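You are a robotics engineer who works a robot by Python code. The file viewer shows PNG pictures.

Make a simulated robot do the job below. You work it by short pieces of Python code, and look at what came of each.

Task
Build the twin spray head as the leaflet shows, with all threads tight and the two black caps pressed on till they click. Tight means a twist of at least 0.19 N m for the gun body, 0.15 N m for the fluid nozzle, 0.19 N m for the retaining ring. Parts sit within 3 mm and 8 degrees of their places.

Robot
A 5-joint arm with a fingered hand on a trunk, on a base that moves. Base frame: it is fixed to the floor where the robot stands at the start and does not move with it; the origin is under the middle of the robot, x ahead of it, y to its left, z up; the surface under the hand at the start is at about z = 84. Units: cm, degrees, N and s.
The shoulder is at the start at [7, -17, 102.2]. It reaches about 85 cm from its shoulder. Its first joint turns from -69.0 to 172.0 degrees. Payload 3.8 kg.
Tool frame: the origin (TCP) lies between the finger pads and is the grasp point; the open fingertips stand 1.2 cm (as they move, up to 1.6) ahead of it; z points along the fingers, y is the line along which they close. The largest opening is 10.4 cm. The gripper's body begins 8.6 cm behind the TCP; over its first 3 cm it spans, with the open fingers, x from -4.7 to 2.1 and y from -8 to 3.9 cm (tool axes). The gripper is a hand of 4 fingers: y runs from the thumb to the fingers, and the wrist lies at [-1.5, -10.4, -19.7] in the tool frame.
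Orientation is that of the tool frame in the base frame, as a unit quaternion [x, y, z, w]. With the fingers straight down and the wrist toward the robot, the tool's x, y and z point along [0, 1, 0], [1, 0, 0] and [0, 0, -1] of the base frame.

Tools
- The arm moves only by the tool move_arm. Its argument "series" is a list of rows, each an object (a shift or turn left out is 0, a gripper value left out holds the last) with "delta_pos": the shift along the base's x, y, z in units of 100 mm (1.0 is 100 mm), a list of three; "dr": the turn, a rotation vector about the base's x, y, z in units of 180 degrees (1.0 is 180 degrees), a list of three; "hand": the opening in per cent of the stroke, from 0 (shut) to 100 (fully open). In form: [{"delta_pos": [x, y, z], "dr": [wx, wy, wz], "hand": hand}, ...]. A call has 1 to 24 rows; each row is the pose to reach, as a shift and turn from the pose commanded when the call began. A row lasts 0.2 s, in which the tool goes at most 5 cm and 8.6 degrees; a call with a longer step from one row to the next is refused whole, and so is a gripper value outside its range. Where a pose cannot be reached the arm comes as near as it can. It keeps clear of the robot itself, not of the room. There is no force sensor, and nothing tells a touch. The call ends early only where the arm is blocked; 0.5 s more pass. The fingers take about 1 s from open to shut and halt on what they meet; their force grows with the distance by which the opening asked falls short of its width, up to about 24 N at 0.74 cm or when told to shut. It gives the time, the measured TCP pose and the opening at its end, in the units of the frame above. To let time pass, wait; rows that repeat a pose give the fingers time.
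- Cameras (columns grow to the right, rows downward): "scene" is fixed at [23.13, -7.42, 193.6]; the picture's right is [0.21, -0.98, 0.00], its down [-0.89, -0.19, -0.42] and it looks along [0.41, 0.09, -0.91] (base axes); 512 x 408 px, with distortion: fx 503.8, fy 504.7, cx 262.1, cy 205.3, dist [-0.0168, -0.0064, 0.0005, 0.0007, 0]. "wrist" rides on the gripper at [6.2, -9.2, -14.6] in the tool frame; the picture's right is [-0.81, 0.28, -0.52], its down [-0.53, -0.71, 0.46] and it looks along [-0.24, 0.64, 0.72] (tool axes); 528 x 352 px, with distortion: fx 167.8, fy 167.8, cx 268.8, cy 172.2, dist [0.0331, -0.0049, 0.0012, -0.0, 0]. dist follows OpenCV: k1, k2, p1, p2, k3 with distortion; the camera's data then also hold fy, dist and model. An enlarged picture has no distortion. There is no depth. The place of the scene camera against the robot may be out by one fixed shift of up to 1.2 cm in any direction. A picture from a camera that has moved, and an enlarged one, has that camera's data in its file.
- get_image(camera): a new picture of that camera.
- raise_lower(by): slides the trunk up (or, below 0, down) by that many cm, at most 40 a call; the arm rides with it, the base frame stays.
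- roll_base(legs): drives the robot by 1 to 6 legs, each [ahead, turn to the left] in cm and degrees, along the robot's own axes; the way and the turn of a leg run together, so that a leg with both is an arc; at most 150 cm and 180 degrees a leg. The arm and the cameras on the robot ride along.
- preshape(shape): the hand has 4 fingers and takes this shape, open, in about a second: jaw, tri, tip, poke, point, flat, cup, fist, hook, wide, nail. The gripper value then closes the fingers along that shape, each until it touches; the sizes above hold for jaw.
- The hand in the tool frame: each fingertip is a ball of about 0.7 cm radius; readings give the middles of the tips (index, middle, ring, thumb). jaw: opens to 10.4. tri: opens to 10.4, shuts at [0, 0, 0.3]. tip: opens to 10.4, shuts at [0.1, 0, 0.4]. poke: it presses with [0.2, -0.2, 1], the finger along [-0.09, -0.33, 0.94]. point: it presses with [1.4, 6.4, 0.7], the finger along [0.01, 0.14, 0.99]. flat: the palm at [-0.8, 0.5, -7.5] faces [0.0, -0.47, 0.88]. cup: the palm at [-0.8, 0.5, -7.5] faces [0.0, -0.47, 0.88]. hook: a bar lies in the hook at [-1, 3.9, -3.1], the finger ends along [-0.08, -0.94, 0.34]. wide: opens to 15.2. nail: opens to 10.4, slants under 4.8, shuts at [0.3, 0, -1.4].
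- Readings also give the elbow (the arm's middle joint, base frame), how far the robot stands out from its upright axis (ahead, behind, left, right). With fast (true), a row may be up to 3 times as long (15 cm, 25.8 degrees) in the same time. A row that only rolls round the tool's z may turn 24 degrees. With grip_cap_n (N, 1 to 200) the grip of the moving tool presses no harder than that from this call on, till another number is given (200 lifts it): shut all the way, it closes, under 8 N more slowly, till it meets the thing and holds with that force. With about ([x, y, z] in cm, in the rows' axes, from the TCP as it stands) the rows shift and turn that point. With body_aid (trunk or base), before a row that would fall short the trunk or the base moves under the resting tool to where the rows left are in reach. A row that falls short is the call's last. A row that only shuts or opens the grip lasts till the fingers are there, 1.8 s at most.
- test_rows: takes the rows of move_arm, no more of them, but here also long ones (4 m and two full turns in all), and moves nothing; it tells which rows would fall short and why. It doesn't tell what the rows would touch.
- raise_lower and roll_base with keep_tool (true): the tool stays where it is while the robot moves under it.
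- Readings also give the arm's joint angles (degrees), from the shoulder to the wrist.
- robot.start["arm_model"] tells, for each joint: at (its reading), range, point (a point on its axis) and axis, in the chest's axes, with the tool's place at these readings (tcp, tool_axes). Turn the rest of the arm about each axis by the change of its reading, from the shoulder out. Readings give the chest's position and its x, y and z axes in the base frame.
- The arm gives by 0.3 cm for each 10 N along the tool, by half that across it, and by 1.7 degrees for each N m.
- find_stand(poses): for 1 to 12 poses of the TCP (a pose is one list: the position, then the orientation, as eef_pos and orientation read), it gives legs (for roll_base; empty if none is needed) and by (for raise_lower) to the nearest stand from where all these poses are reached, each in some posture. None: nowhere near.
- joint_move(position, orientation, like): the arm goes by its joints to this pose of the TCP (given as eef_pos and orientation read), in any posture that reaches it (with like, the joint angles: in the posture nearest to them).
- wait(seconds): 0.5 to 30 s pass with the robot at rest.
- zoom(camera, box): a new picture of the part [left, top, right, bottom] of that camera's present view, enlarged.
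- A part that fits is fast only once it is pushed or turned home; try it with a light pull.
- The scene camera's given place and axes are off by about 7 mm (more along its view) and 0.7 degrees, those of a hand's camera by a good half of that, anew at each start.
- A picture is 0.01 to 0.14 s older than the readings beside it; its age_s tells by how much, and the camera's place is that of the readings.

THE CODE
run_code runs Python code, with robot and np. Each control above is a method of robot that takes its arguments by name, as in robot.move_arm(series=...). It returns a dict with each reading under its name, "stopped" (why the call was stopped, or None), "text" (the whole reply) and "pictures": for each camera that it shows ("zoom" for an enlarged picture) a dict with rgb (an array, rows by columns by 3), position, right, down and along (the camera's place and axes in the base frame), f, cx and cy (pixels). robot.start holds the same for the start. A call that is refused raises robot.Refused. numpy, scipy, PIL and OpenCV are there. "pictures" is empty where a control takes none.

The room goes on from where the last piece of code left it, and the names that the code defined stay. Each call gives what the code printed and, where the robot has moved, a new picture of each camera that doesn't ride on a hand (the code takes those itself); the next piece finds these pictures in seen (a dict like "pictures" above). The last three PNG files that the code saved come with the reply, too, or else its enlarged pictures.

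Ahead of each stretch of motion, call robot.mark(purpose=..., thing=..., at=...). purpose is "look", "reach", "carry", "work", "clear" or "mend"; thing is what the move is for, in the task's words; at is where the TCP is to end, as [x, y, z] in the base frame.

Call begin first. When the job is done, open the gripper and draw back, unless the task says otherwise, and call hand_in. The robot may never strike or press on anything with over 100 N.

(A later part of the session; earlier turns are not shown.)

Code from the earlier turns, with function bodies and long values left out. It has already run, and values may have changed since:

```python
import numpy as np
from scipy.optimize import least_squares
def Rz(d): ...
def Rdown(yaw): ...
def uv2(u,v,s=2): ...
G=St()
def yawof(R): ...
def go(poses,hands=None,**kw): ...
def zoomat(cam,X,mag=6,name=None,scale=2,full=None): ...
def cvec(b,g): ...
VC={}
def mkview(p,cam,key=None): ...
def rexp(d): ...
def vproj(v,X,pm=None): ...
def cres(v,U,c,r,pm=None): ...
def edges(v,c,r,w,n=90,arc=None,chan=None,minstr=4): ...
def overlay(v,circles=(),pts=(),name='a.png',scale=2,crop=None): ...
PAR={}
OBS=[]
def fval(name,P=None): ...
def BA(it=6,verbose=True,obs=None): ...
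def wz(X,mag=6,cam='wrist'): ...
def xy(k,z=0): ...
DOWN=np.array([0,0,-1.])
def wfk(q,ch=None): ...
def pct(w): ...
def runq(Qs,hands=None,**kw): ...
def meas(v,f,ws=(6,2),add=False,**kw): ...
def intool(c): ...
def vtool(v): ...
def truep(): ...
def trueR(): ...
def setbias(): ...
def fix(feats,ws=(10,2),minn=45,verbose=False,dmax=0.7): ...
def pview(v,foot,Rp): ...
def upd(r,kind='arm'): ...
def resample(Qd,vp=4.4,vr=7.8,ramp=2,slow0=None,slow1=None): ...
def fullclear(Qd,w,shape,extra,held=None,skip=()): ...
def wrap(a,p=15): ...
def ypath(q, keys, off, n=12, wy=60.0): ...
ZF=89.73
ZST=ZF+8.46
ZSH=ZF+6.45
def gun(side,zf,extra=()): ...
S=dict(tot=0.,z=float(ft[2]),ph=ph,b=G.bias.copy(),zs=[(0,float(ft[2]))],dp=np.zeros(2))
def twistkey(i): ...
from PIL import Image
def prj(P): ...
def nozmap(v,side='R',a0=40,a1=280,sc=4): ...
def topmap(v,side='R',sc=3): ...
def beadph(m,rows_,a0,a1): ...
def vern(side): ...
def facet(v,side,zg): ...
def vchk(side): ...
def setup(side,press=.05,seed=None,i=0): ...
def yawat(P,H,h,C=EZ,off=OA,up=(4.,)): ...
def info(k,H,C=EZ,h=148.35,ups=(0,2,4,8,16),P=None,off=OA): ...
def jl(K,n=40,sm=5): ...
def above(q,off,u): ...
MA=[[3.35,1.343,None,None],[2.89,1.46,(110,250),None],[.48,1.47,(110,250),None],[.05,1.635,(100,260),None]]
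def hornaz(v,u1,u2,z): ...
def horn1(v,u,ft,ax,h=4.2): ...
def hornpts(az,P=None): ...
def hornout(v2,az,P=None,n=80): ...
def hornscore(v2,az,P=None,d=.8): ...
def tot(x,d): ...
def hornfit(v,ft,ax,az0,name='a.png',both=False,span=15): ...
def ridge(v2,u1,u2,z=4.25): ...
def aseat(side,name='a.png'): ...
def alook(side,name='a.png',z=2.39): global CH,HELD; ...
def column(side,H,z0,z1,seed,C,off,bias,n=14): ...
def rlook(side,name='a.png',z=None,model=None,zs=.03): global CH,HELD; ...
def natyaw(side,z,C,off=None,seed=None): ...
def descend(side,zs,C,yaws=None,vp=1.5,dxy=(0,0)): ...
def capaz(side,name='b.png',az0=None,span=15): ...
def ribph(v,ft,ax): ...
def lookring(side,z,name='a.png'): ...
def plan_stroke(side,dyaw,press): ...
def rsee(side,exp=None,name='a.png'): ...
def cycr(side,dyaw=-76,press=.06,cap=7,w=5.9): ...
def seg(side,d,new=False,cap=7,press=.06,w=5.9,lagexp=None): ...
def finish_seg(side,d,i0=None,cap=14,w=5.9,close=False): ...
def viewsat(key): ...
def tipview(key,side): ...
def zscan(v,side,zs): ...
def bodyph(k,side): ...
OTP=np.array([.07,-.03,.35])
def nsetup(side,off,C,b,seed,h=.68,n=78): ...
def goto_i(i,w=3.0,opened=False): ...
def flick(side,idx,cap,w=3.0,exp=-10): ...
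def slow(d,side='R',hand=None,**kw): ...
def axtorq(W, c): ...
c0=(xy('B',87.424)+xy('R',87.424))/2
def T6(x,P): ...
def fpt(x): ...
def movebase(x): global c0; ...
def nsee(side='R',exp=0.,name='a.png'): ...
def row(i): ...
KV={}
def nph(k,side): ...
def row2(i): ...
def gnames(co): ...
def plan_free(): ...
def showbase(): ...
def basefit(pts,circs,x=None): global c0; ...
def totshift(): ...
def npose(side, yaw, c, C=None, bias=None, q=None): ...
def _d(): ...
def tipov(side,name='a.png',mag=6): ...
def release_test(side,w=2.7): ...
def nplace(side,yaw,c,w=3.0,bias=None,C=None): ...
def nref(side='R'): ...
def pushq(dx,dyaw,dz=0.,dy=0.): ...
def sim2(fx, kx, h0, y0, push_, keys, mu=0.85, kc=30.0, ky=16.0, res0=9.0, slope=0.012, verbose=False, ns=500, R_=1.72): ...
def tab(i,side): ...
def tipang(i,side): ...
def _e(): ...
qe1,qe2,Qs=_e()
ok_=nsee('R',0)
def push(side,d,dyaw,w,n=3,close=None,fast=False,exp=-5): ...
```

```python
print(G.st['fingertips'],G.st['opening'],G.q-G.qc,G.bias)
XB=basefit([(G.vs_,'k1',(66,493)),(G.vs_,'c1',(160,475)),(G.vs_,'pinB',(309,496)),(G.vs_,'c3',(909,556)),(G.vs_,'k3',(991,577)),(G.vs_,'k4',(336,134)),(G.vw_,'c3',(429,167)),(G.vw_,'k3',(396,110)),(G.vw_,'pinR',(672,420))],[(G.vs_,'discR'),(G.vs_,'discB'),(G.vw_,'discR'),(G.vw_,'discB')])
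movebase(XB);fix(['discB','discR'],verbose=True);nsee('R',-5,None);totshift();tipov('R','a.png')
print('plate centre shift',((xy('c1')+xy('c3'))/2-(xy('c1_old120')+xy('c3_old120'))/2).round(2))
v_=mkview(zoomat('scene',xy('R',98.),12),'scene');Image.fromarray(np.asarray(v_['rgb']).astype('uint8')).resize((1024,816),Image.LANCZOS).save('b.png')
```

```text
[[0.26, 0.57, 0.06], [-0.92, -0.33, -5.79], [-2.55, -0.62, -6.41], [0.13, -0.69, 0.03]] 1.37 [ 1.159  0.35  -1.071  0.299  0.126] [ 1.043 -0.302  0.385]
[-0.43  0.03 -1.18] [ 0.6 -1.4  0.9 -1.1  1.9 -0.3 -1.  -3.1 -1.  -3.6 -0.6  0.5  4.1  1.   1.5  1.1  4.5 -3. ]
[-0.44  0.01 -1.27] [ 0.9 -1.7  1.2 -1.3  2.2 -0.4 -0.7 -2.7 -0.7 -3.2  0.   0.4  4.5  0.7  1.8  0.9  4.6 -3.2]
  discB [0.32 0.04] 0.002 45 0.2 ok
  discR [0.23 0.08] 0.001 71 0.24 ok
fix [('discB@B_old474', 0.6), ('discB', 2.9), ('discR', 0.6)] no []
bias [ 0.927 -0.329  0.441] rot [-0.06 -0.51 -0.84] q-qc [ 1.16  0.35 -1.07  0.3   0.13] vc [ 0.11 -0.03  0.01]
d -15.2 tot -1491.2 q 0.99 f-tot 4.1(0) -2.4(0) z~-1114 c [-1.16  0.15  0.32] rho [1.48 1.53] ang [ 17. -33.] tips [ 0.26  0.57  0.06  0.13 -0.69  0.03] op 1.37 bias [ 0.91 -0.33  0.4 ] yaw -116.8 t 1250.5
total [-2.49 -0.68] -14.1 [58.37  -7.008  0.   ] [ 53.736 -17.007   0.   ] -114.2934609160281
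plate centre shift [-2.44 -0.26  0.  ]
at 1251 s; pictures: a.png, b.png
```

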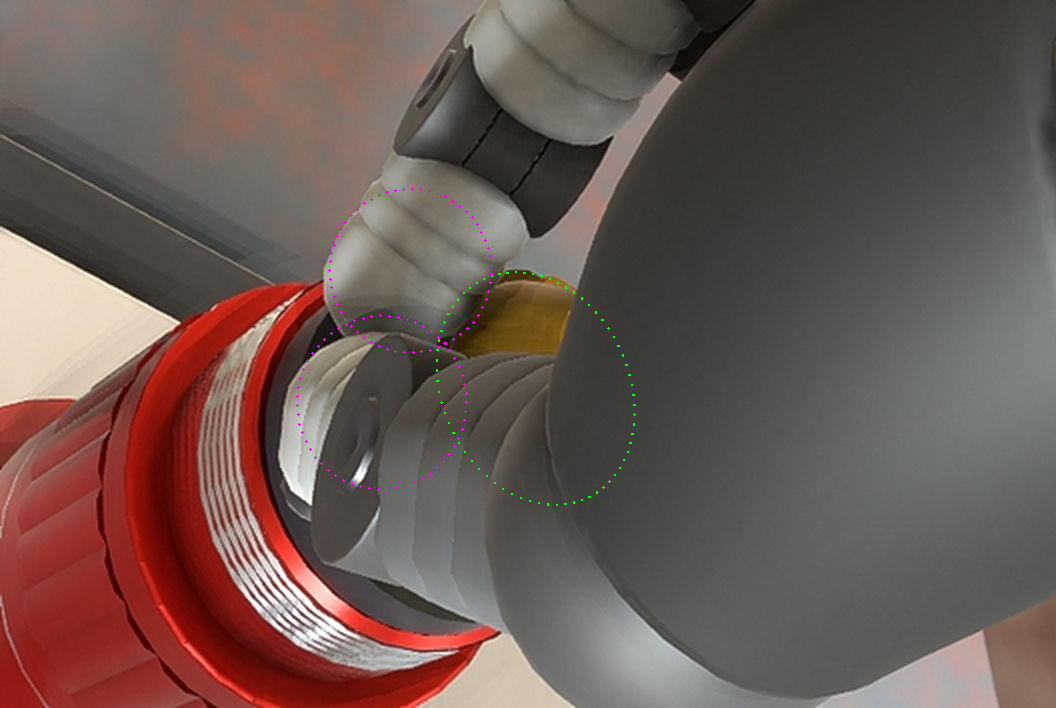

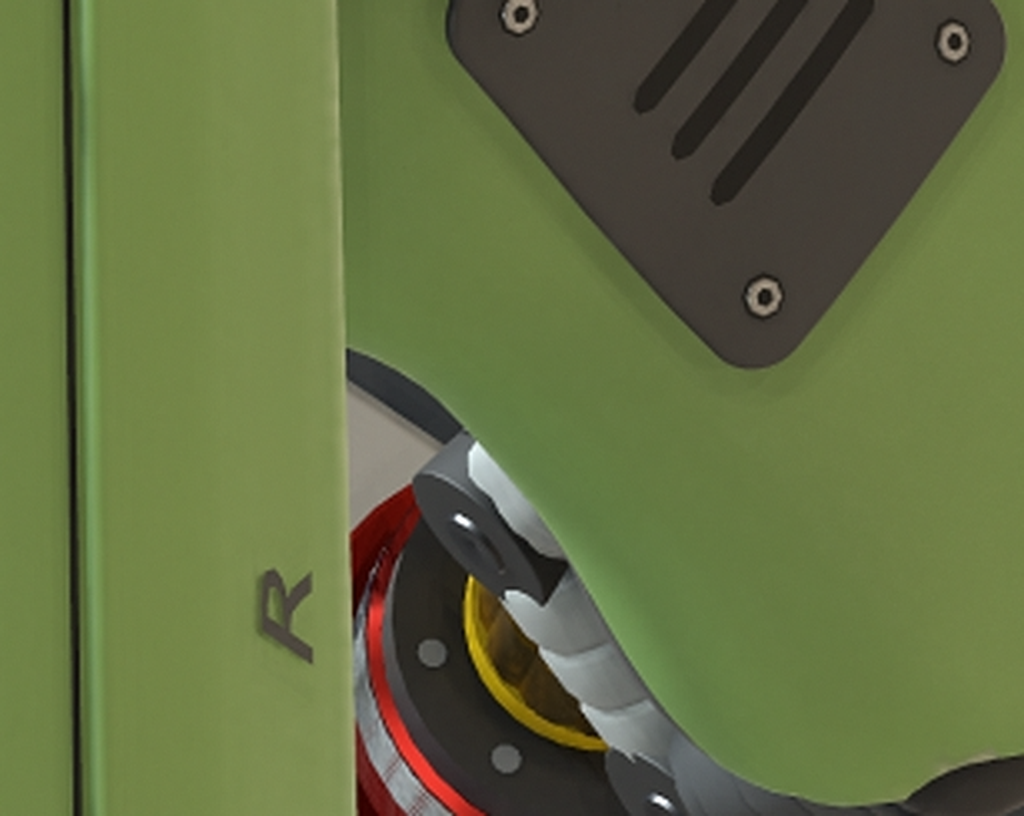

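```python
S['tot']=-1476.0;S['ph']=(S['ph']+15.2)%30
k_=len(G.log);OBS[:]=[o for o in OBS if o['v']['key']!=k_];VC[k_]=np.zeros(6);BA(3,False);setbias()
def basefit6(pts,circs):
    global c0
    c0=(xy('B',87.424)+xy('R',87.424))/2
    fp=lambda y:np.concatenate([vproj(v_,T6(y,fval(f)[0]))[0]-uv2(*u) for v_,f,u in pts])
    y=least_squares(lambda y:np.r_[fp(y),y[2]/.5,y[3:5]/5],np.zeros(6)).x;print(y.round(2),fp(y).round(1))
    for w in(6,3,2):
        E=[(v_,f,edges(pview(v_,T6(y,fval(f)[0])[0],rexp(y[3:])),np.zeros(3),fval(f)[1],w,90)) for v_,f in circs]
        def fe_(y):
            o=[]
            for v_,f,e in E:
                rr=cres(pview(v_,T6(y,fval(f)[0])[0],rexp(y[3:])),e,np.zeros(3),fval(f)[1]);o.append(np.sign(rr)*np.sqrt(np.log1p((rr/max(.4,w/5))**2))*.5)
            return np.concatenate(o)
        y=least_squares(lambda y:np.r_[fp(y),fe_(y),y[2]/.5,y[3:5]/5],y).x
    print(y.round(2),fp(y).round(1));return y
Y6=basefit6([(G.vs_,'k1',(66,493)),(G.vs_,'c1',(160,475)),(G.vs_,'pinB',(309,496)),(G.vs_,'c3',(909,556)),(G.vs_,'k3',(991,577)),(G.vs_,'k4',(336,134)),(G.vw_,'c3',(429,167)),(G.vw_,'k3',(396,110)),(G.vw_,'pinR',(672,420))],[(G.vs_,'discR'),(G.vs_,'discB'),(G.vw_,'discR'),(G.vw_,'discB')])
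print([ (k,T6(Y6,fval(k)[0])[0].round(2)) for k in['k1','k3','k4']],intool(T6(Y6,xy('R',97.85))[0]))
print(G.st['chest position'],G.st['chest axes'],G.st['robot x, y, heading'] if 'robot x, y, heading' in G.st else '',G.p,truep())
v_=wz(xy('R',95.),3.5);v2_=pview(v_,T6(Y6,xy('R',87.424))[0],rexp(Y6[3:]))
overlay(v2_,[(np.zeros(3),2.89),(np.array([0,0,ZSH-87.424]),1.7),(np.array([0,0,98.27-87.424]),1.02)],name='a.png')
v_=wz(xy('B',96.),2.5);v2_=pview(v_,T6(Y6,xy('B',87.424))[0],rexp(Y6[3:]))
overlay(v2_,[(np.zeros(3),2.89)]+[(np.array([0,0,96.75-87.424+m[0]]),m[1]) for m in MA[:2]],name='b.png')
```

```text
bias [ 0.816 -0.295  0.427] rot [-0.04 -0.48 -0.78] q-qc [ 1.16  0.35 -1.07  0.3   0.13] vc [0. 0. 0.]
[-0.05  0.02 -0.15 -0.74 -0.52 -0.34] [ 1.1 -1.   0.6 -0.3  0.8  0.9 -1.5 -0.9 -0.7 -1.5  0.9  1.2  2.   1.3 -0.3  0.7  0.2 -0.9]
[-0.09  0.01 -0.07 -0.29 -0.75 -0.15] [ 0.9 -0.5  0.8  0.4  1.4  1.8 -1.1 -0.6 -0.8 -1.6  0.4  1.   2.1  1.  -0.5  0.8  1.  -2.1]
[('k1', array([52.5 ,  3.05, 84.92])), ('k3', array([ 55.66, -25.45,  85.11])), ('k4', array([65.85, -3.02, 85.13]))] [-1.307  0.185  0.423]
[1.35, 16.4, 148.37] [[0.9425, 0.3342, -0.0017], [-0.3342, 0.9425, 0.0015], [0.0021, -0.0009, 1.0]] [1.08, 16.7, 19.4] [ 54.72 -17.46  98.16] [ 54.734 -17.369  98.213]
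at 1251 s; pictures: a.png, b.png
```

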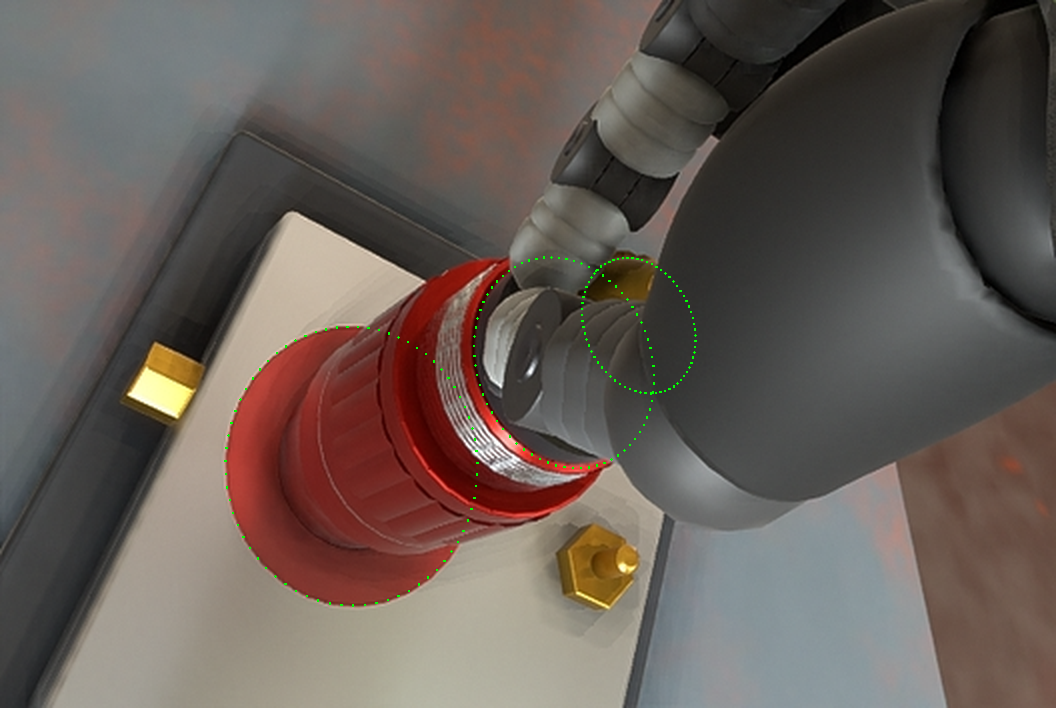

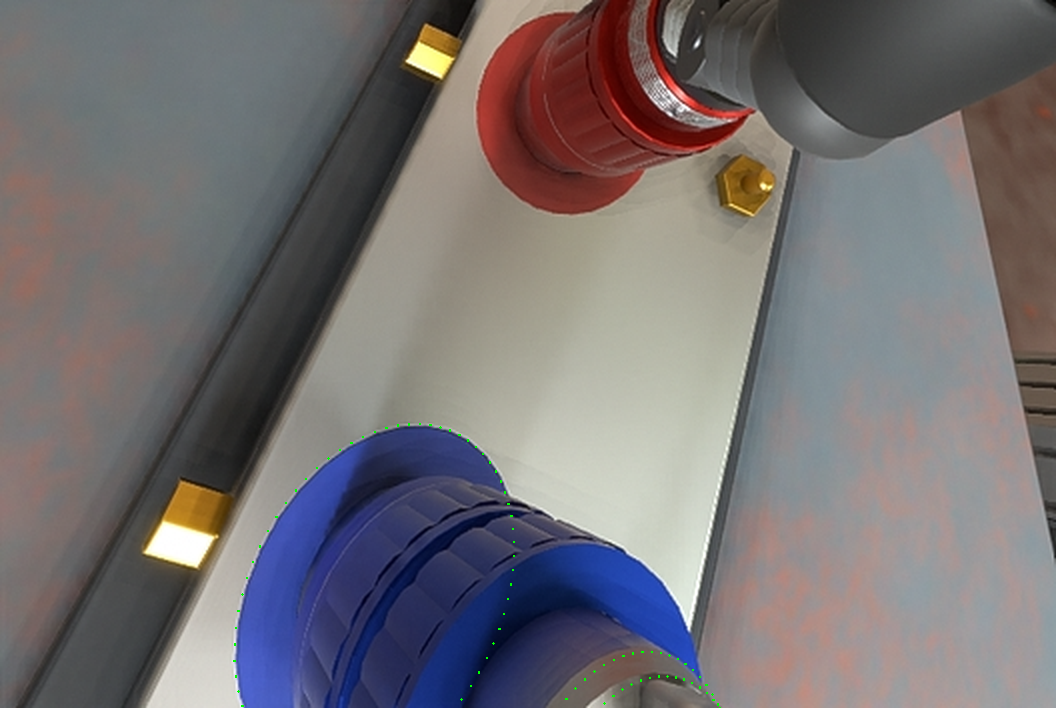

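```python
def _e():
    G.bias=np.array([.26,-.06,.38]);q=G.qc.copy();p,R=wfk(q);y=yawof(R);C=R.T@DOWN;P=p+R@OTP+G.bias;cf=R.T@(xy('R',97.85)-p-G.bias);print('free c',cf)
    Ry=Rdown(y);q1=ypath(q,[(P+Ry@[.8,.1,0]+[0,0,.1],y,C)],OTP)[-1];q2=ypath(q,[(P+Ry@[cf[0]+2.15,cf[1],0]+[0,0,.1],y,C)],OTP)[-1]
    Qd=ypath(q2,[(xy('R',97.87)+Ry@[.3,0,0],y+5,C),(xy('R',97.87),-100,cvec(2.2,0))],np.array([.1,-.07,.35]));Qs=resample(Qd,vp=1.2,vr=8.3,ramp=1)
    for k in [q1,q2]+list(Qs): p_,R_=wfk(k);print((R_.T@(xy('R',97.85)-p_-G.bias)).round(2),round(yawof(R_)),(R_.T@DOWN).round(3),k.round())
    return q1,q2,Qs
qe1,qe2,Qs=_e()
robot.mark(purpose='mend',thing='fluid nozzle',at=[53.7,-17.0,98.2])
runq([qe1,qe2,qe2]+list(Qs),[None,None]+[pct(3.0)]*(len(Qs)+1));showbase()
for f_ in['discB','discR']:
    t_=meas(wz(fval(f_)[0],5),f_,ws=(14,5,2));print(f_,t_['d'].round(2),t_['n'],round(t_['rms'],2),round(t_['dr'],3))
```

```text
free c [-0.485  0.078  0.305]
[-1.29 -0.02  0.41] -116 [-0.002  0.015  1.   ] [  16.   32.   69. -108.  120.]
[-2.15  0.    0.4 ] -116 [-0.002  0.022  1.   ] [  17.   32.   67. -106.  120.]
[-1.62 -0.06  0.39] -115 [-0.002  0.02   1.   ] [  16.   32.   69. -107.  119.]
[-0.54 -0.1   0.38] -112 [-0.002  0.016  1.   ] [  13.   32.   74. -107.  118.]
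[-0.03 -0.1   0.37] -105 [-0.002  0.021  1.   ] [   9.   33.   79. -105.  114.]
[ 0.07 -0.08  0.37] -101 [-0.001  0.023  1.   ] [   7.   33.   80. -104.  111.]
[ 0.1  -0.07  0.37] -100 [-0.001  0.024  1.   ] [   7.   33.   81. -104.  111.]
discB [-0.22 -0.08] 51 0.27 0.002
discR [-0.18 -0.1 ] 69 0.25 0.005
at 1253 s; pictures: scene, a.png, b.png
```

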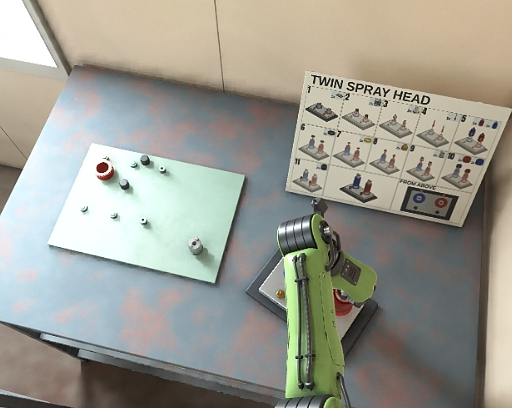

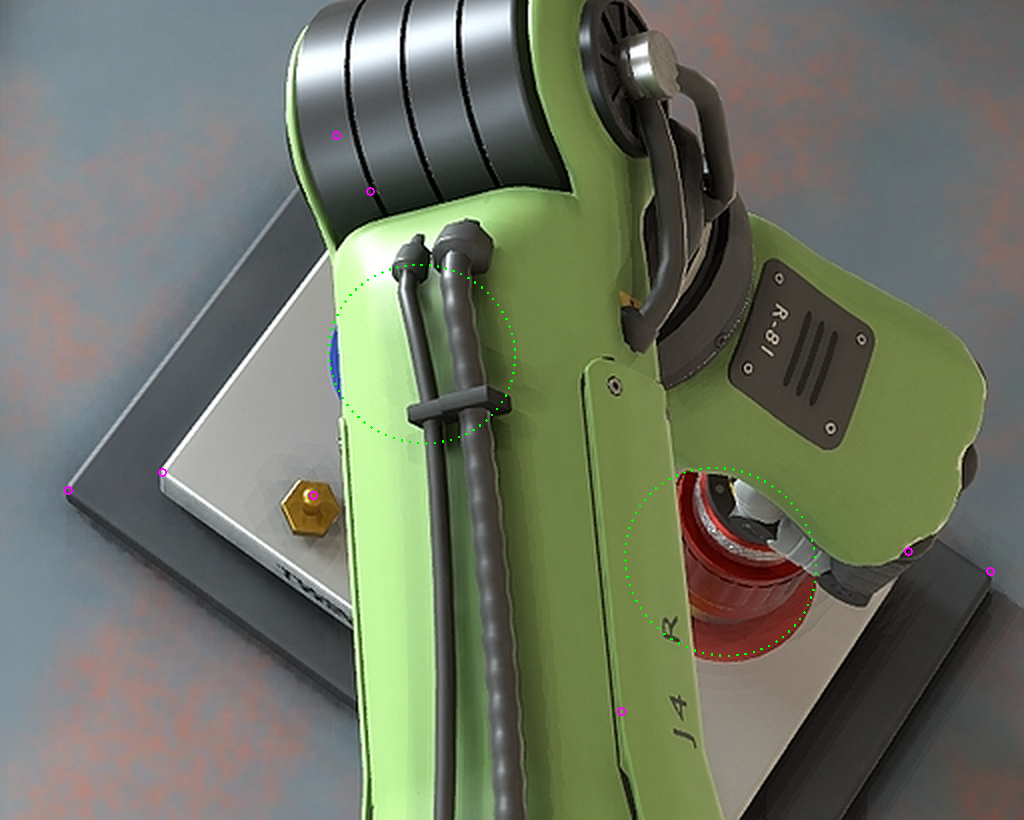

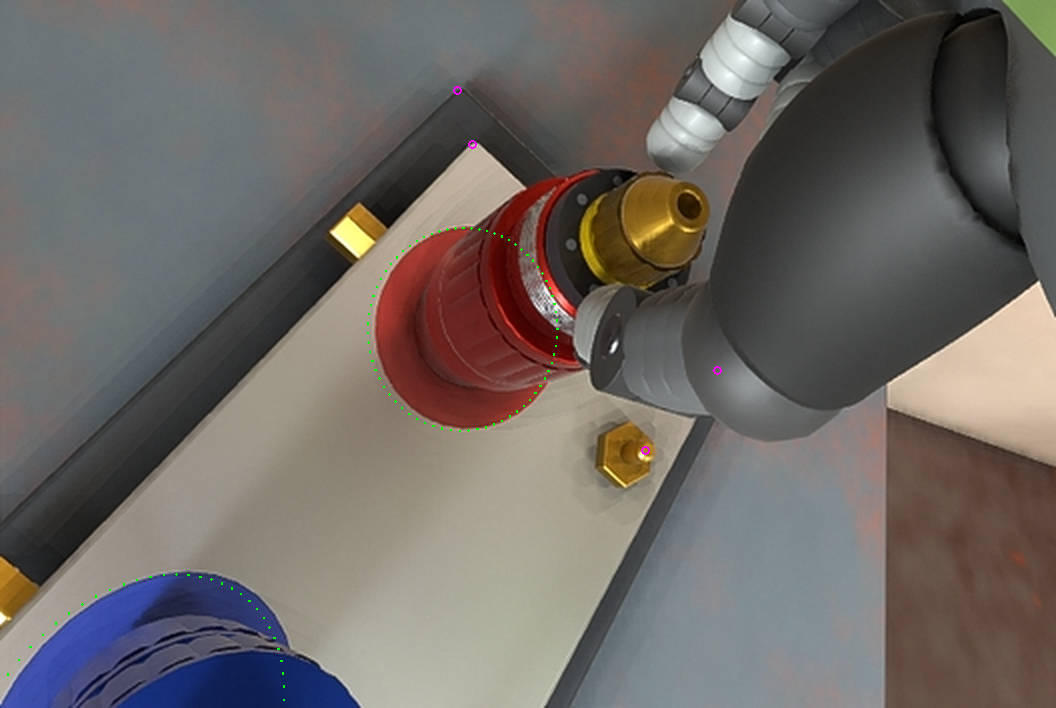

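```python
G.bs=[b_ for b_ in G.bs if abs(b_[0]-1.12)<.11 and abs(b_[1]-16.62)<.13][-8:];b_=np.mean(G.bs,0);G.cp[:2]=b_[:2];print(G.cp,G.st['chest position'])
XB=basefit([(G.vs_,'k1',(66,493)),(G.vs_,'c1',(160,475)),(G.vs_,'pinB',(309,496)),(G.vs_,'k3',(991,577)),(G.vw_,'c3',(475,142)),(G.vw_,'k3',(464,86))],[(G.vs_,'discR'),(G.vw_,'discR'),(G.vw_,'discB'),(wz(fval('discR')[0],5),'discR'),(wz(fval('discB')[0],5),'discB')])
movebase(XB);nsee('R',-5);totshift();print(S['ph'],G.brot,G.cmd[0],wfk(G.qc)[0])
print('plate centre shift',((xy('c1')+xy('c3'))/2-(xy('c1_old120')+xy('c3_old120'))/2).round(2))
```

```text
[  1.165  16.569 148.329] [1.13, 16.56, 148.34]
[-0.12 -0.02 -0.18] [ 0.8 -0.6  1.1 -0.1  2.   1.1 -0.7 -0.6  0.8  1.4 -1.4  2.6]
[-0.19 -0.09  0.2 ] [ 1.7  2.4  2.   2.6  3.1  3.4  0.5 -0.6  1.2  0.5 -1.4  1.7]
d -0.9 tot -1476.9 q 1.0 f-tot -2.3(8) -0.2(8) z~-1442 c [-0.06  0.03  0.49] rho [2.16 2.32] ang [ 88. -87.] tips [ 0.03  2.18  0.45  0.08 -2.29  0.3 ] op 2.83 bias [ 0.26 -0.09  0.5 ] yaw -100.5 t 1253.0
total [-2.68 -0.77] -13.9 [58.159 -7.09   0.   ] [ 53.565 -17.1     0.   ] -114.09309021777177
6.5 -10.192087393535038 [ 53.363 -17.007  97.838] [ 53.257 -16.991  97.85 ]
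plate centre shift [-2.64 -0.36  0.  ]
at 1253 s; pictures: a.png
```

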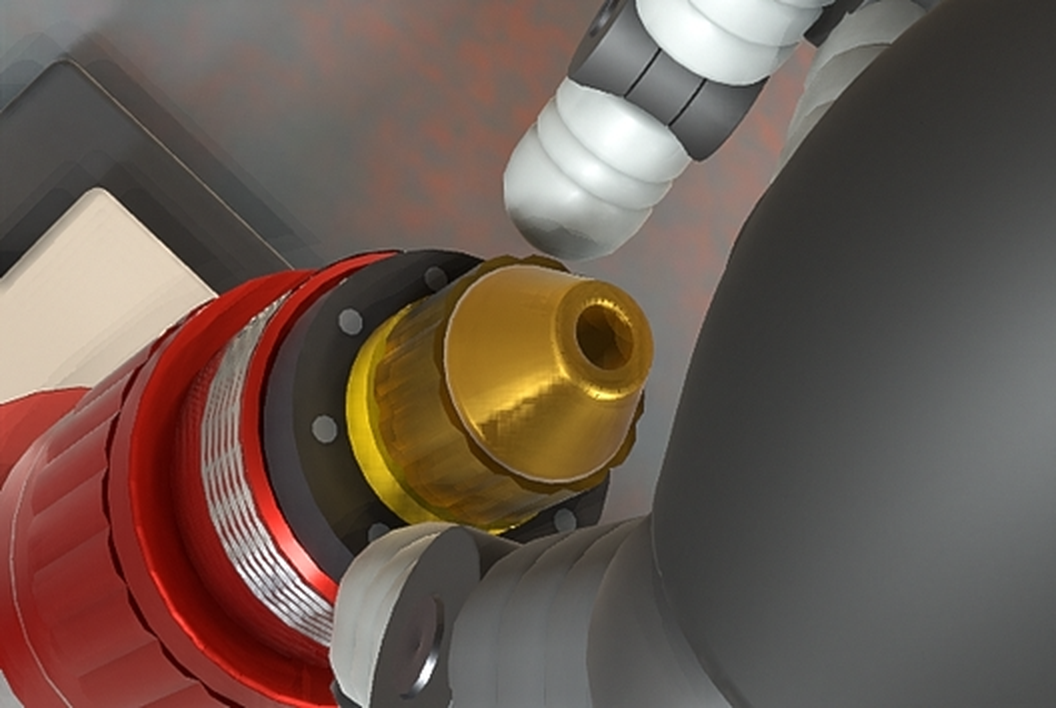

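```python
def withold(fn,tag='_old464'):
    sv={k+'.'+a:PAR[k+'.'+a] for k in('B','R') for a in 'xy'}
    try:
        for k in('B','R'):
            for a in 'xy': PAR[k+'.'+a]=PAR[k+tag+'.'+a]
        return fn()
    finally: PAR.update(sv)
def absang(ph,f1,a1,f2,a2,base):
    # candidates for the angle mod 90 from rib phase (30) and facet phases (11.25)
    c=[(ph+30*k)%90 for k in range(3)];e=[(a1*wrap(f1-x-base,11.25)**2+a2*wrap(f2-x-base,11.25)**2)/(a1+a2) for x in c];return c,np.sqrt(e).round(1)
def _r(idx,side):
    for i in idx:
        v=KV.get((i+1,side))
        if v is None: continue
        try: z,f1,a1,f2,a2,ph=facet(v,side,ZST-.99)
        except Exception as e: print(i,'E',e);continue
        print(i,G.log[i]['shape'],'op%.1f'%G.log[i]['opening'],'yaw%.0f'%yawof(vtool(v)[1]),'ph',ph,'f %.1f(%.0f) %.1f(%.0f)'%(f1%11.25,a1,f2%11.25,a2),'f-ph %.1f %.1f'%(wrap(f1-ph[0],11.25),wrap(f2-ph[0],11.25)),'z~%.0f'%((z+.585)*3600))
withold(lambda:_r([354,356,358,360,362,364,365,366,367,368,369,370,372,374]+list(range(443,463)),'R'))
```

```text
354 tri op2.7 yaw-71 ph (0.7, 1.0) f 8.7(9) 11.2(4) f-ph -3.3 -0.8 z~-1102
356 tri op2.9 yaw-71 ph (20.0, 1.0) f 5.7(9) 6.4(4) f-ph -3.1 -2.4 z~-1173
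358 tri op2.9 yaw-71 ph (9.0, 0.99) f 2.2(9) 2.8(4) f-ph 4.5 5.1 z~-1235
360 tri op3.0 yaw-71 ph (26.7, 1.0) f 8.6(8) 9.9(9) f-ph 4.4 -5.6 z~-1320
362 tri op3.1 yaw-71 ph (1.6, 0.99) f 9.9(12) 10.2(4) f-ph -2.9 -2.7 z~-1387
364 tri op3.1 yaw-139 ph (13.5, 1.0) f 10.6(15) 1.3(15) f-ph -2.9 -0.9 z~-1475
365 tri op3.1 yaw-90 ph (14.3, 1.0) f 10.3(9) 1.3(8) f-ph -4.0 -1.8 z~-1447
366 tri op1.4 yaw-90 ph (14.5, 1.0) f 11.2(10) 0.6(3) f-ph -3.3 -2.6 z~-1458
367 tri op1.3 yaw-96 ph (14.1, 1.0) f 10.5(8) 0.9(5) f-ph -3.6 -1.9 z~-1498
368 tri op1.1 yaw-102 ph (11.4, 0.99) f 7.9(10) 10.1(11) f-ph -3.5 -1.3 z~-1473
369 tri op2.8 yaw-102 ph (4.4, 1.0) f 1.4(9) 2.9(6) f-ph -3.0 -1.5 z~-1470
370 tri op2.6 yaw-71 ph (3.7, 1.0) f 1.2(7) 2.8(7) f-ph -2.5 -0.9 z~-1454
372 tri op2.9 yaw-129 ph (19.3, 0.52) f 5.7(13) 8.0(15) f-ph -2.3 -0.1 z~-1465
374 tri op2.5 yaw-126 ph (21.5, 0.81) f 8.2(15) 9.8(12) f-ph -2.1 -0.5 z~-1460
443 tip op3.2 yaw-87 ph (19.0, 1.0) f 7.8(9) 9.2(11) f-ph 0.1 1.5 z~-1471
444 tip op3.2 yaw-89 ph (18.8, 1.0) f 8.8(13) 9.0(6) f-ph 1.2 1.5 z~-1448
445 tip op1.5 yaw-89 ph (18.8, 1.0) f 9.1(13) 9.2(4) f-ph 1.6 1.6 z~-1489
446 tip op3.0 yaw-72 ph (20.4, 1.0) f 9.9(12) 10.8(8) f-ph 0.7 1.6 z~-1417
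447 tip op3.3 yaw-148 ph (5.0, 1.0) f 7.4(23) 8.4(23) f-ph 2.4 3.4 z~-1482
448 tip op3.1 yaw-88 ph (6.2, 1.0) f 7.1(12) 8.5(6) f-ph 0.9 2.3 z~-1463
449 tip op1.5 yaw-88 ph (5.4, 1.0) f 7.2(8) 8.5(7) f-ph 1.8 3.1 z~-1528
450 tip op2.4 yaw-88 ph (5.8, 1.0) f 6.7(13) 7.5(7) f-ph 0.9 1.7 z~-1461
451 tip op1.7 yaw-88 ph (4.8, 0.95) f 6.8(9) 7.7(4) f-ph 2.0 2.9 z~-1515
452 tip op1.8 yaw-104 ph (6.8, 0.94) f 6.5(17) 5.2(2) f-ph -0.3 -1.6 z~-1533
453 tip op3.2 yaw-105 ph (5.2, 1.0) f 5.9(10) 8.1(4) f-ph 0.7 2.9 z~-1484
455 tip op2.9 yaw-75 ph (0.5, 0.98) f 9.2(9) 10.3(7) f-ph -2.5 -1.5 z~-1454
456 tip op2.5 yaw-89 ph (1.1, 1.0) f 9.7(15) 10.4(6) f-ph -2.7 -2.0 z~-1451
457 tip op2.1 yaw-89 ph (0.0, 1.0) f 9.4(7) 10.0(7) f-ph -1.9 -1.2 z~-1488
458 tip op1.6 yaw-105 ph (18.8, 1.0) f 10.3(17) 0.7(10) f-ph 2.7 4.4 z~-1514
459 tip op2.8 yaw-105 ph (21.0, 1.0) f 10.9(11) 1.0(8) f-ph 1.1 2.5 z~-1478
460 tip op2.1 yaw-105 ph (20.9, 1.0) f 0.1(16) 1.7(5) f-ph 1.7 3.3 z~-1498
461 tip op1.9 yaw-123 ph (19.6, 1.0) f 9.0(22) 10.8(11) f-ph 0.6 2.4 z~-1512
at 1253 s; pictures: none, as the robot has not moved
```

```python
def qat(side,c,yaw,C,q=None,z=97.85):
    return ypath(G.qc if q is None else q,[(xy(side,z),yaw,C)],np.array(c,float))[-1]
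def showq(Qs,side):
    for k in Qs: p_,R_=wfk(k);print((R_.T@(xy(side,97.85)-p_-G.bias)).round(2),round(yawof(R_)),(R_.T@DOWN).round(3),k.round())
G.cmd=wfk(G.qc) if False else G.cmd
print(G.cmd[0]-wfk(G.qc)[0],G.bias)
for y_ in(-100,-105,-110,-120):
    qs_=[qat('R',c_,y_,cvec(2,0)) for c_ in[(2.15,0,.45),(2.1,1.75,.45),(1.0,2.8,.45)]];showq(qs_,'R');print(fullclear(qs_,1.2,'tip',gun('B',ZF)))
```

```text
[ 0.107 -0.015 -0.012] [ 0.261 -0.09   0.499]
[2.15 0.   0.45] -100 [-0.002  0.009  1.   ] [   3.   33.   86. -106.  113.]
[2.1  1.75 0.45] -100 [0.    0.038 0.999] [   4.   32.   87. -107.  113.]
[1.   2.8  0.45] -100 [0.002 0.061 0.998] [   7.   31.   84. -106.  112.]
{'gunB': (3.78, 0.67)}
[2.15 0.   0.45] -105 [-0.004  0.007  1.   ] [   5.   33.   84. -108.  116.]
[2.1  1.75 0.45] -105 [0.    0.036 0.999] [   6.   31.   84. -109.  116.]
[1.   2.8  0.45] -105 [0.003 0.058 0.998] [   9.   31.   82. -108.  115.]
{'gunB': (3.42, 0.67)}
[2.15 0.   0.45] -110 [-0.006  0.003  1.   ] [   7.   32.   82. -110.  120.]
[2.1  1.75 0.45] -110 [-0.001  0.032  1.   ] [   9.   31.   81. -110.  119.]
[1.   2.8  0.45] -110 [0.003 0.053 0.999] [  11.   30.   79. -110.  118.]
{'gunB': (3.1, 0.67)}
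[2.15 0.   0.45] -120 [-0.013 -0.013  1.   ] [  11.   31.   76. -113.  127.]
[2.1  1.75 0.45] -120 [-0.005  0.016  1.   ] [  13.   29.   75. -113.  126.]
[1.   2.8  0.45] -120 [0.    0.036 0.999] [  16.   29.   72. -112.  125.]
{'gunB': (2.66, 0.67)}
at 1253 s; pictures: none, as the robot has not moved
```

```python
_upd0=globals().get('_upd0',upd)
def upd(r,kind='arm'):
    if kind=='arm' and getattr(G,'freeze',False):
        sv=(list(G.bs),list(G.hs),G.cp.copy(),G.head,G.cR.copy());_upd0(r,kind);G.bs,G.hs,G.cp,G.head,G.cR=sv;return r
    G.freeze=False;return _upd0(r,kind)
G.freeze=True;G.cp[:2]=[1.14,16.61];G.head=19.55;G.cR=Rz(G.head);G.bias=np.array([.3,-.09,.42])
def fstate(side,exp=-3):
    if not nsee(side,exp): showbase();return False
    c=intool(xy(side,97.85));I=np.array(G.st['fingertips'][0]);d=I[:2]-c[:2];g=np.arctan2(d[1],d[0]);n=np.array([np.cos(g),np.sin(g)]);t=np.array([-n[1],n[0]])
    db=trueR().T@(G.bias-G.fb);F=-db[:2]/.015
    print('index',I,'rho %.2f gamma %.0f h %.2f'%(np.linalg.norm(d),np.degrees(g)%360,c[2]-I[2]+.66),'defl',db.round(2),'F on nozzle',F.round(),'N %.0f Ft %.0f'%(-F@n,F@t),'chest',G.st['chest position']);tipov(side,'b.png');return True
def _a():
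    K=[G.qc]+[qat('R',c_,y_,cvec(2,0)) for c_,y_ in[((1.2,0,.42),-103),((2.25,.1,.45),-106),((2.25,1.,.45),-107),((2.05,1.7,.45),-108)]]
    return K[1:]
Qs=_a();showq(Qs,'R')
robot.mark(purpose='mend',thing='fluid nozzle',at=list(map(float,wfk(Qs[-1])[0]+G.bias)))
runq(Qs+[Qs[-1]],[None,None,pct(1.2),pct(1.2),pct(1.2)]);G.fb=G.bias.copy();fstate('R',0);G.fb=G.bias.copy()
```

```text
[1.2  0.   0.42] -103 [-0.002  0.013  1.   ] [   6.   33.   83. -106.  114.]
[2.25 0.1  0.45] -106 [-0.004  0.006  1.   ] [   5.   32.   84. -108.  117.]
[2.25 1.   0.45] -107 [-0.002  0.02   1.   ] [   6.   32.   83. -109.  117.]
[2.05 1.7  0.45] -108 [-0.001  0.031  1.   ] [   8.   31.   83. -110.  118.]
d -0.9 tot -1477.8 q 1.0 f-tot -0.7(5) -0.5(8) z~-1430 c [2.19 1.75 0.43] rho [2.11 3.84] ang [-166. -125.] tips [ 0.15  1.23  0.43 -0.02 -1.39  0.25] op 1.37 bias [0.2  0.02 0.41] yaw -108.6 t 1254.4
index [0.15 1.23 0.43] rho 2.11 gamma 194 h 0.66 defl [-0.13 -0.07  0.01] F on nozzle [9. 5.] N 10 Ft -3 chest [1.11, 16.54, 148.34]
at 1254 s; pictures: scene, a.png, b.png
```

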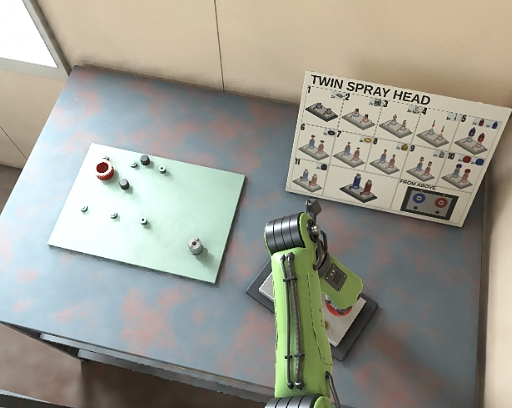

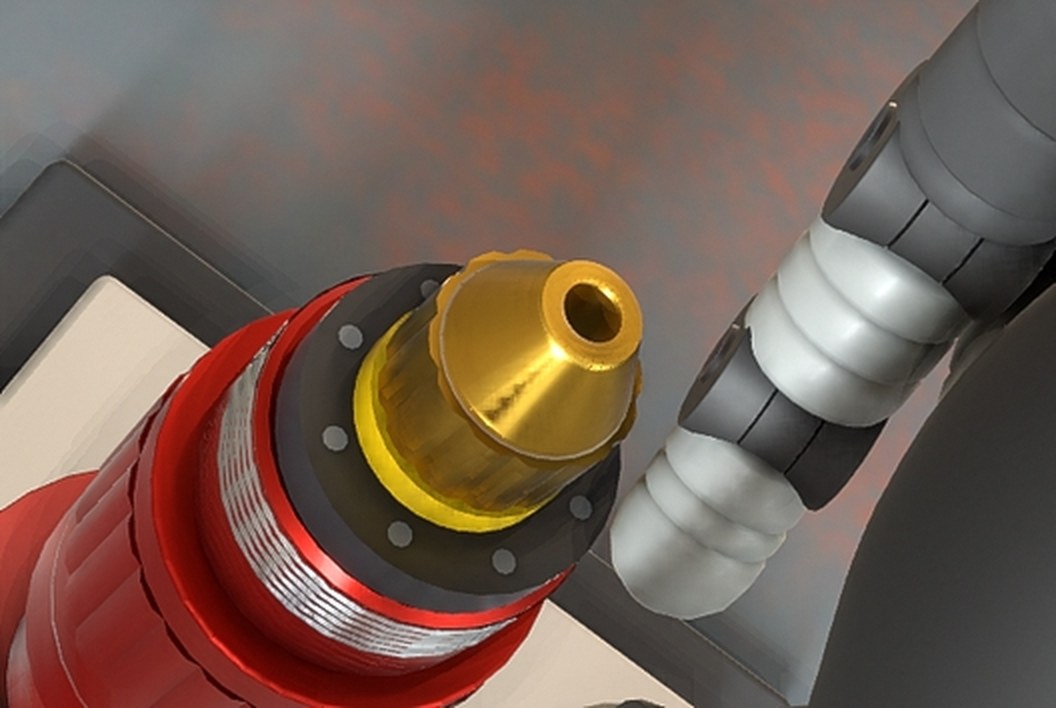

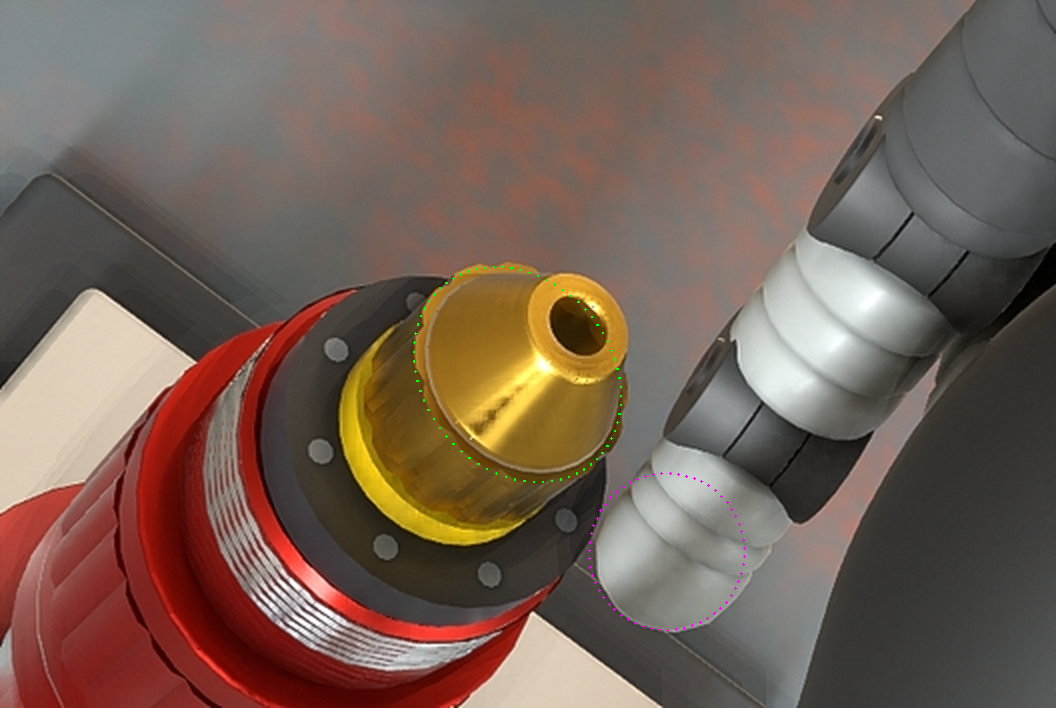

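```python
def fref(side):
    G.fr=dict(q=G.qc.copy(),c=intool(xy(side,97.85)));G.fb=G.bias.copy()
def fq(d):
    q=G.fr['q'];off=np.array([.1,1.2,.4]);p,R=wfk(q);y=yawof(R)
    return ypath(q,[(p+R@off+G.bias+Rdown(y)@np.array([d[0],d[1],0])+[0,0,d[2]],y,R.T@DOWN)],off)[-1]
def fpush(side,ds,exp=-3,**kw):
    runq([fq(d) for d in ds],**kw);return fstate(side,exp)
fref('R');robot.mark(purpose='work',thing='fluid nozzle',at=list(map(float,wfk(fq((1.1,-.8,0)))[0]+G.bias)))
fpush('R',[(.45,.05,.05),(.65,-.1,.05),(.8,-.35,.05)])
```

```text
d -0.1 tot -1477.9 q 0.97 f-tot 0.2(5) 0.0(6) z~-1453 c [1.52 2.   0.49] rho [1.65 3.72] ang [-155. -114.] tips [ 0.02  1.3   0.43 -0.02 -1.39  0.25] op 1.25 bias [ 0.05 -0.05  0.42] yaw -108.7 t 1255.4
index [0.02 1.3  0.43] rho 1.65 gamma 205 h 0.72 defl [-0.12  0.11 -0.01] F on nozzle [ 8. -7.] N 4 Ft 10 chest [1.1, 16.64, 148.4]
at 1255 s; pictures: scene, a.png, b.png
```

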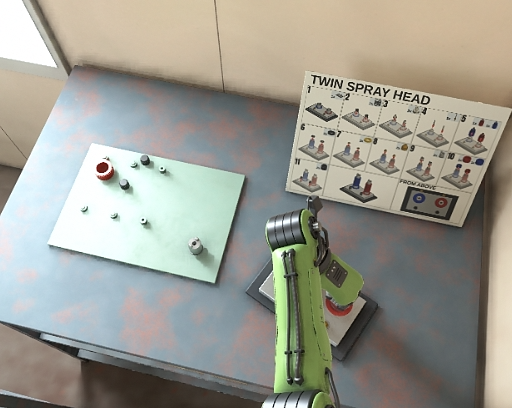

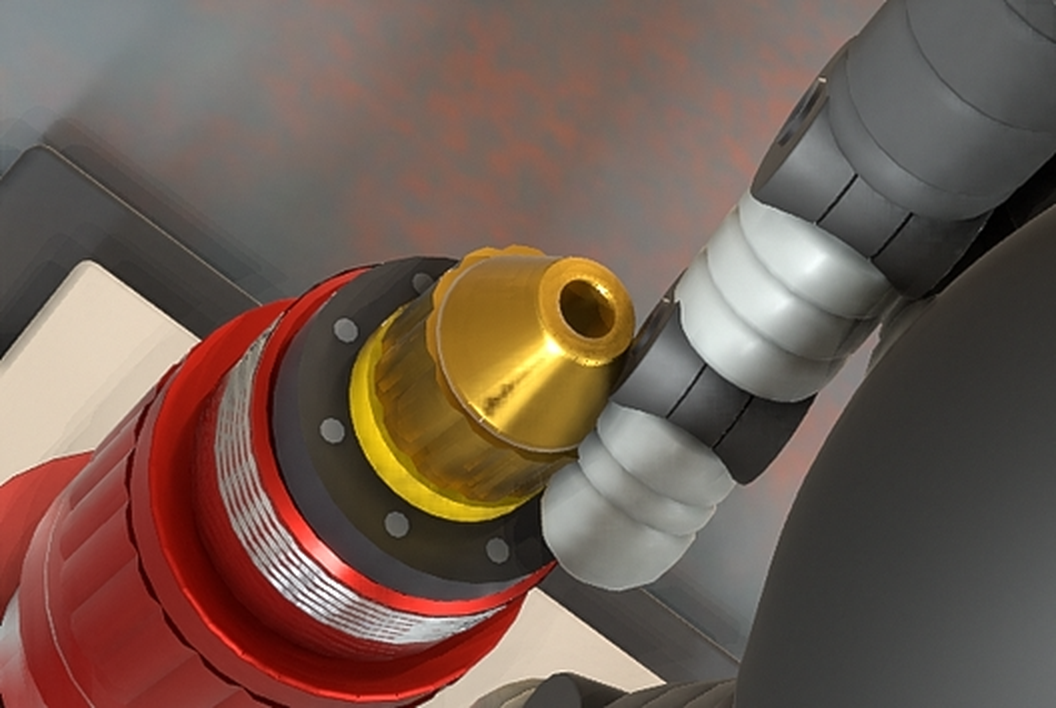

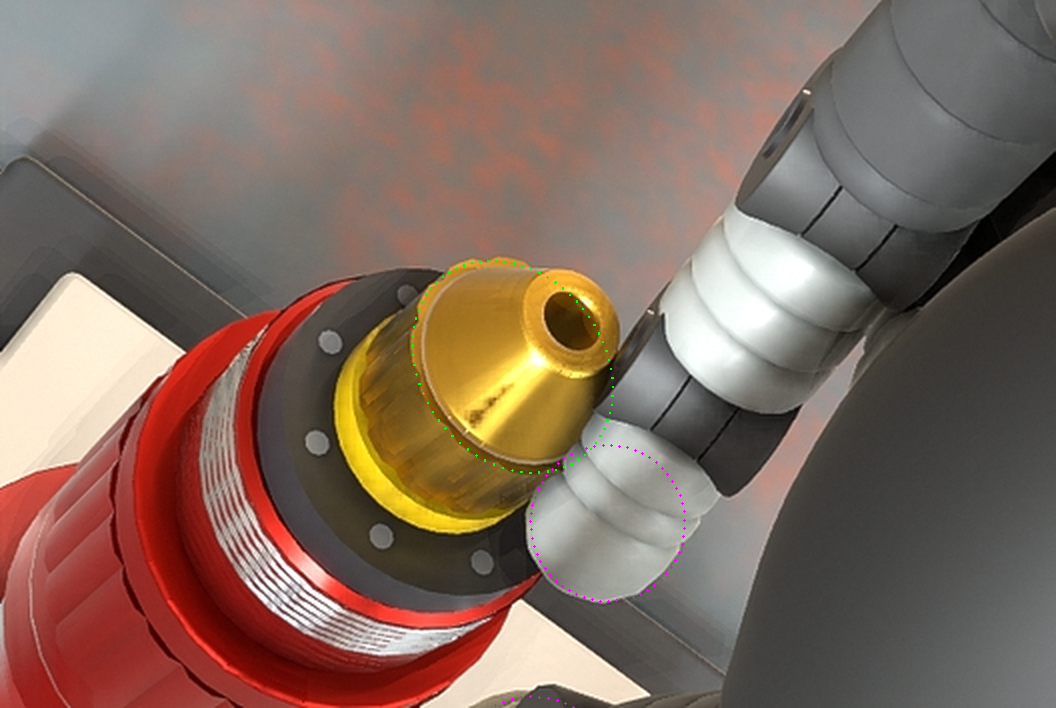

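```python
fpush('R',[(1.05,-.38,.05),(1.28,-.42,.05)])
```

```text
d 0.3 tot -1477.6 q 0.99 f-tot -0.1(5) -0.3(6) z~-1459 c [1.36 2.08 0.46] rho [1.55 3.73] ang [-150. -112.] tips [ 0.02  1.3   0.43 -0.02 -1.39  0.25] op 1.36 bias [-0.23  0.07  0.4 ] yaw -109.0 t 1256.1
index [0.02 1.3  0.43] rho 1.55 gamma 210 h 0.69 defl [-0.42  0.1   0.  ] F on nozzle [28. -6.] N 21 Ft 20 chest [0.81, 16.66, 148.32]
at 1256 s; pictures: scene, a.png, b.png
```

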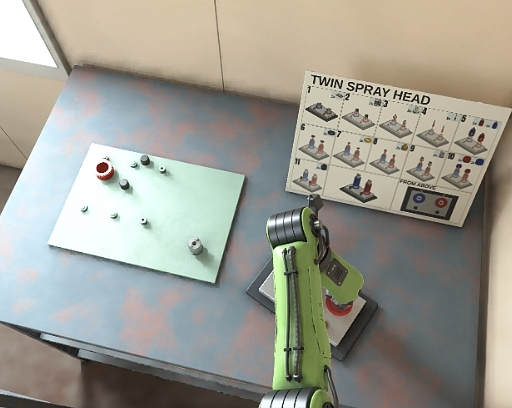

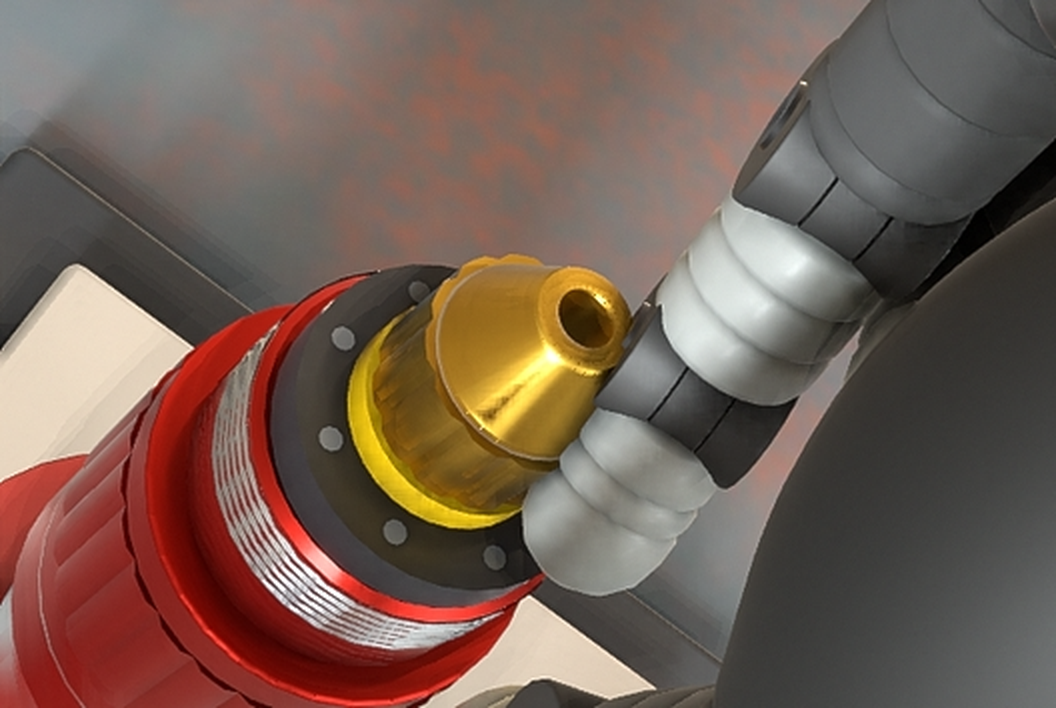

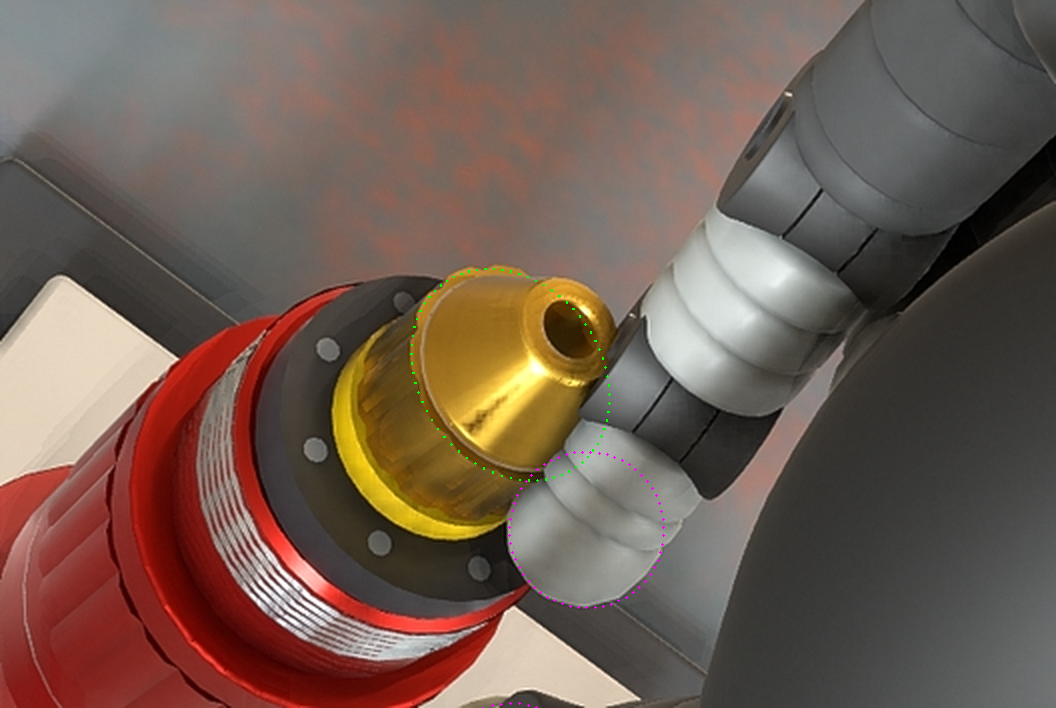

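```python
fpush('R',[(1.33,-.58,.05),(1.38,-.72,.05)])
```

```text
d -0.2 tot -1477.8 q 0.99 f-tot 0.0(6) 0.9(5) z~-1451 c [1.33 2.3  0.53] rho [1.56 3.93] ang [-147. -110.] tips [ 0.02  1.46  0.5  -0.02 -1.39  0.25] op 1.08 bias [-0.31  0.02  0.49] yaw -109.2 t 1256.9
index [0.02 1.46 0.5 ] rho 1.56 gamma 213 h 0.69 defl [-0.48  0.17 -0.08] F on nozzle [ 32. -11.] N 21 Ft 27 chest [0.77, 16.65, 148.32]
at 1257 s; pictures: scene, a.png, b.png
```

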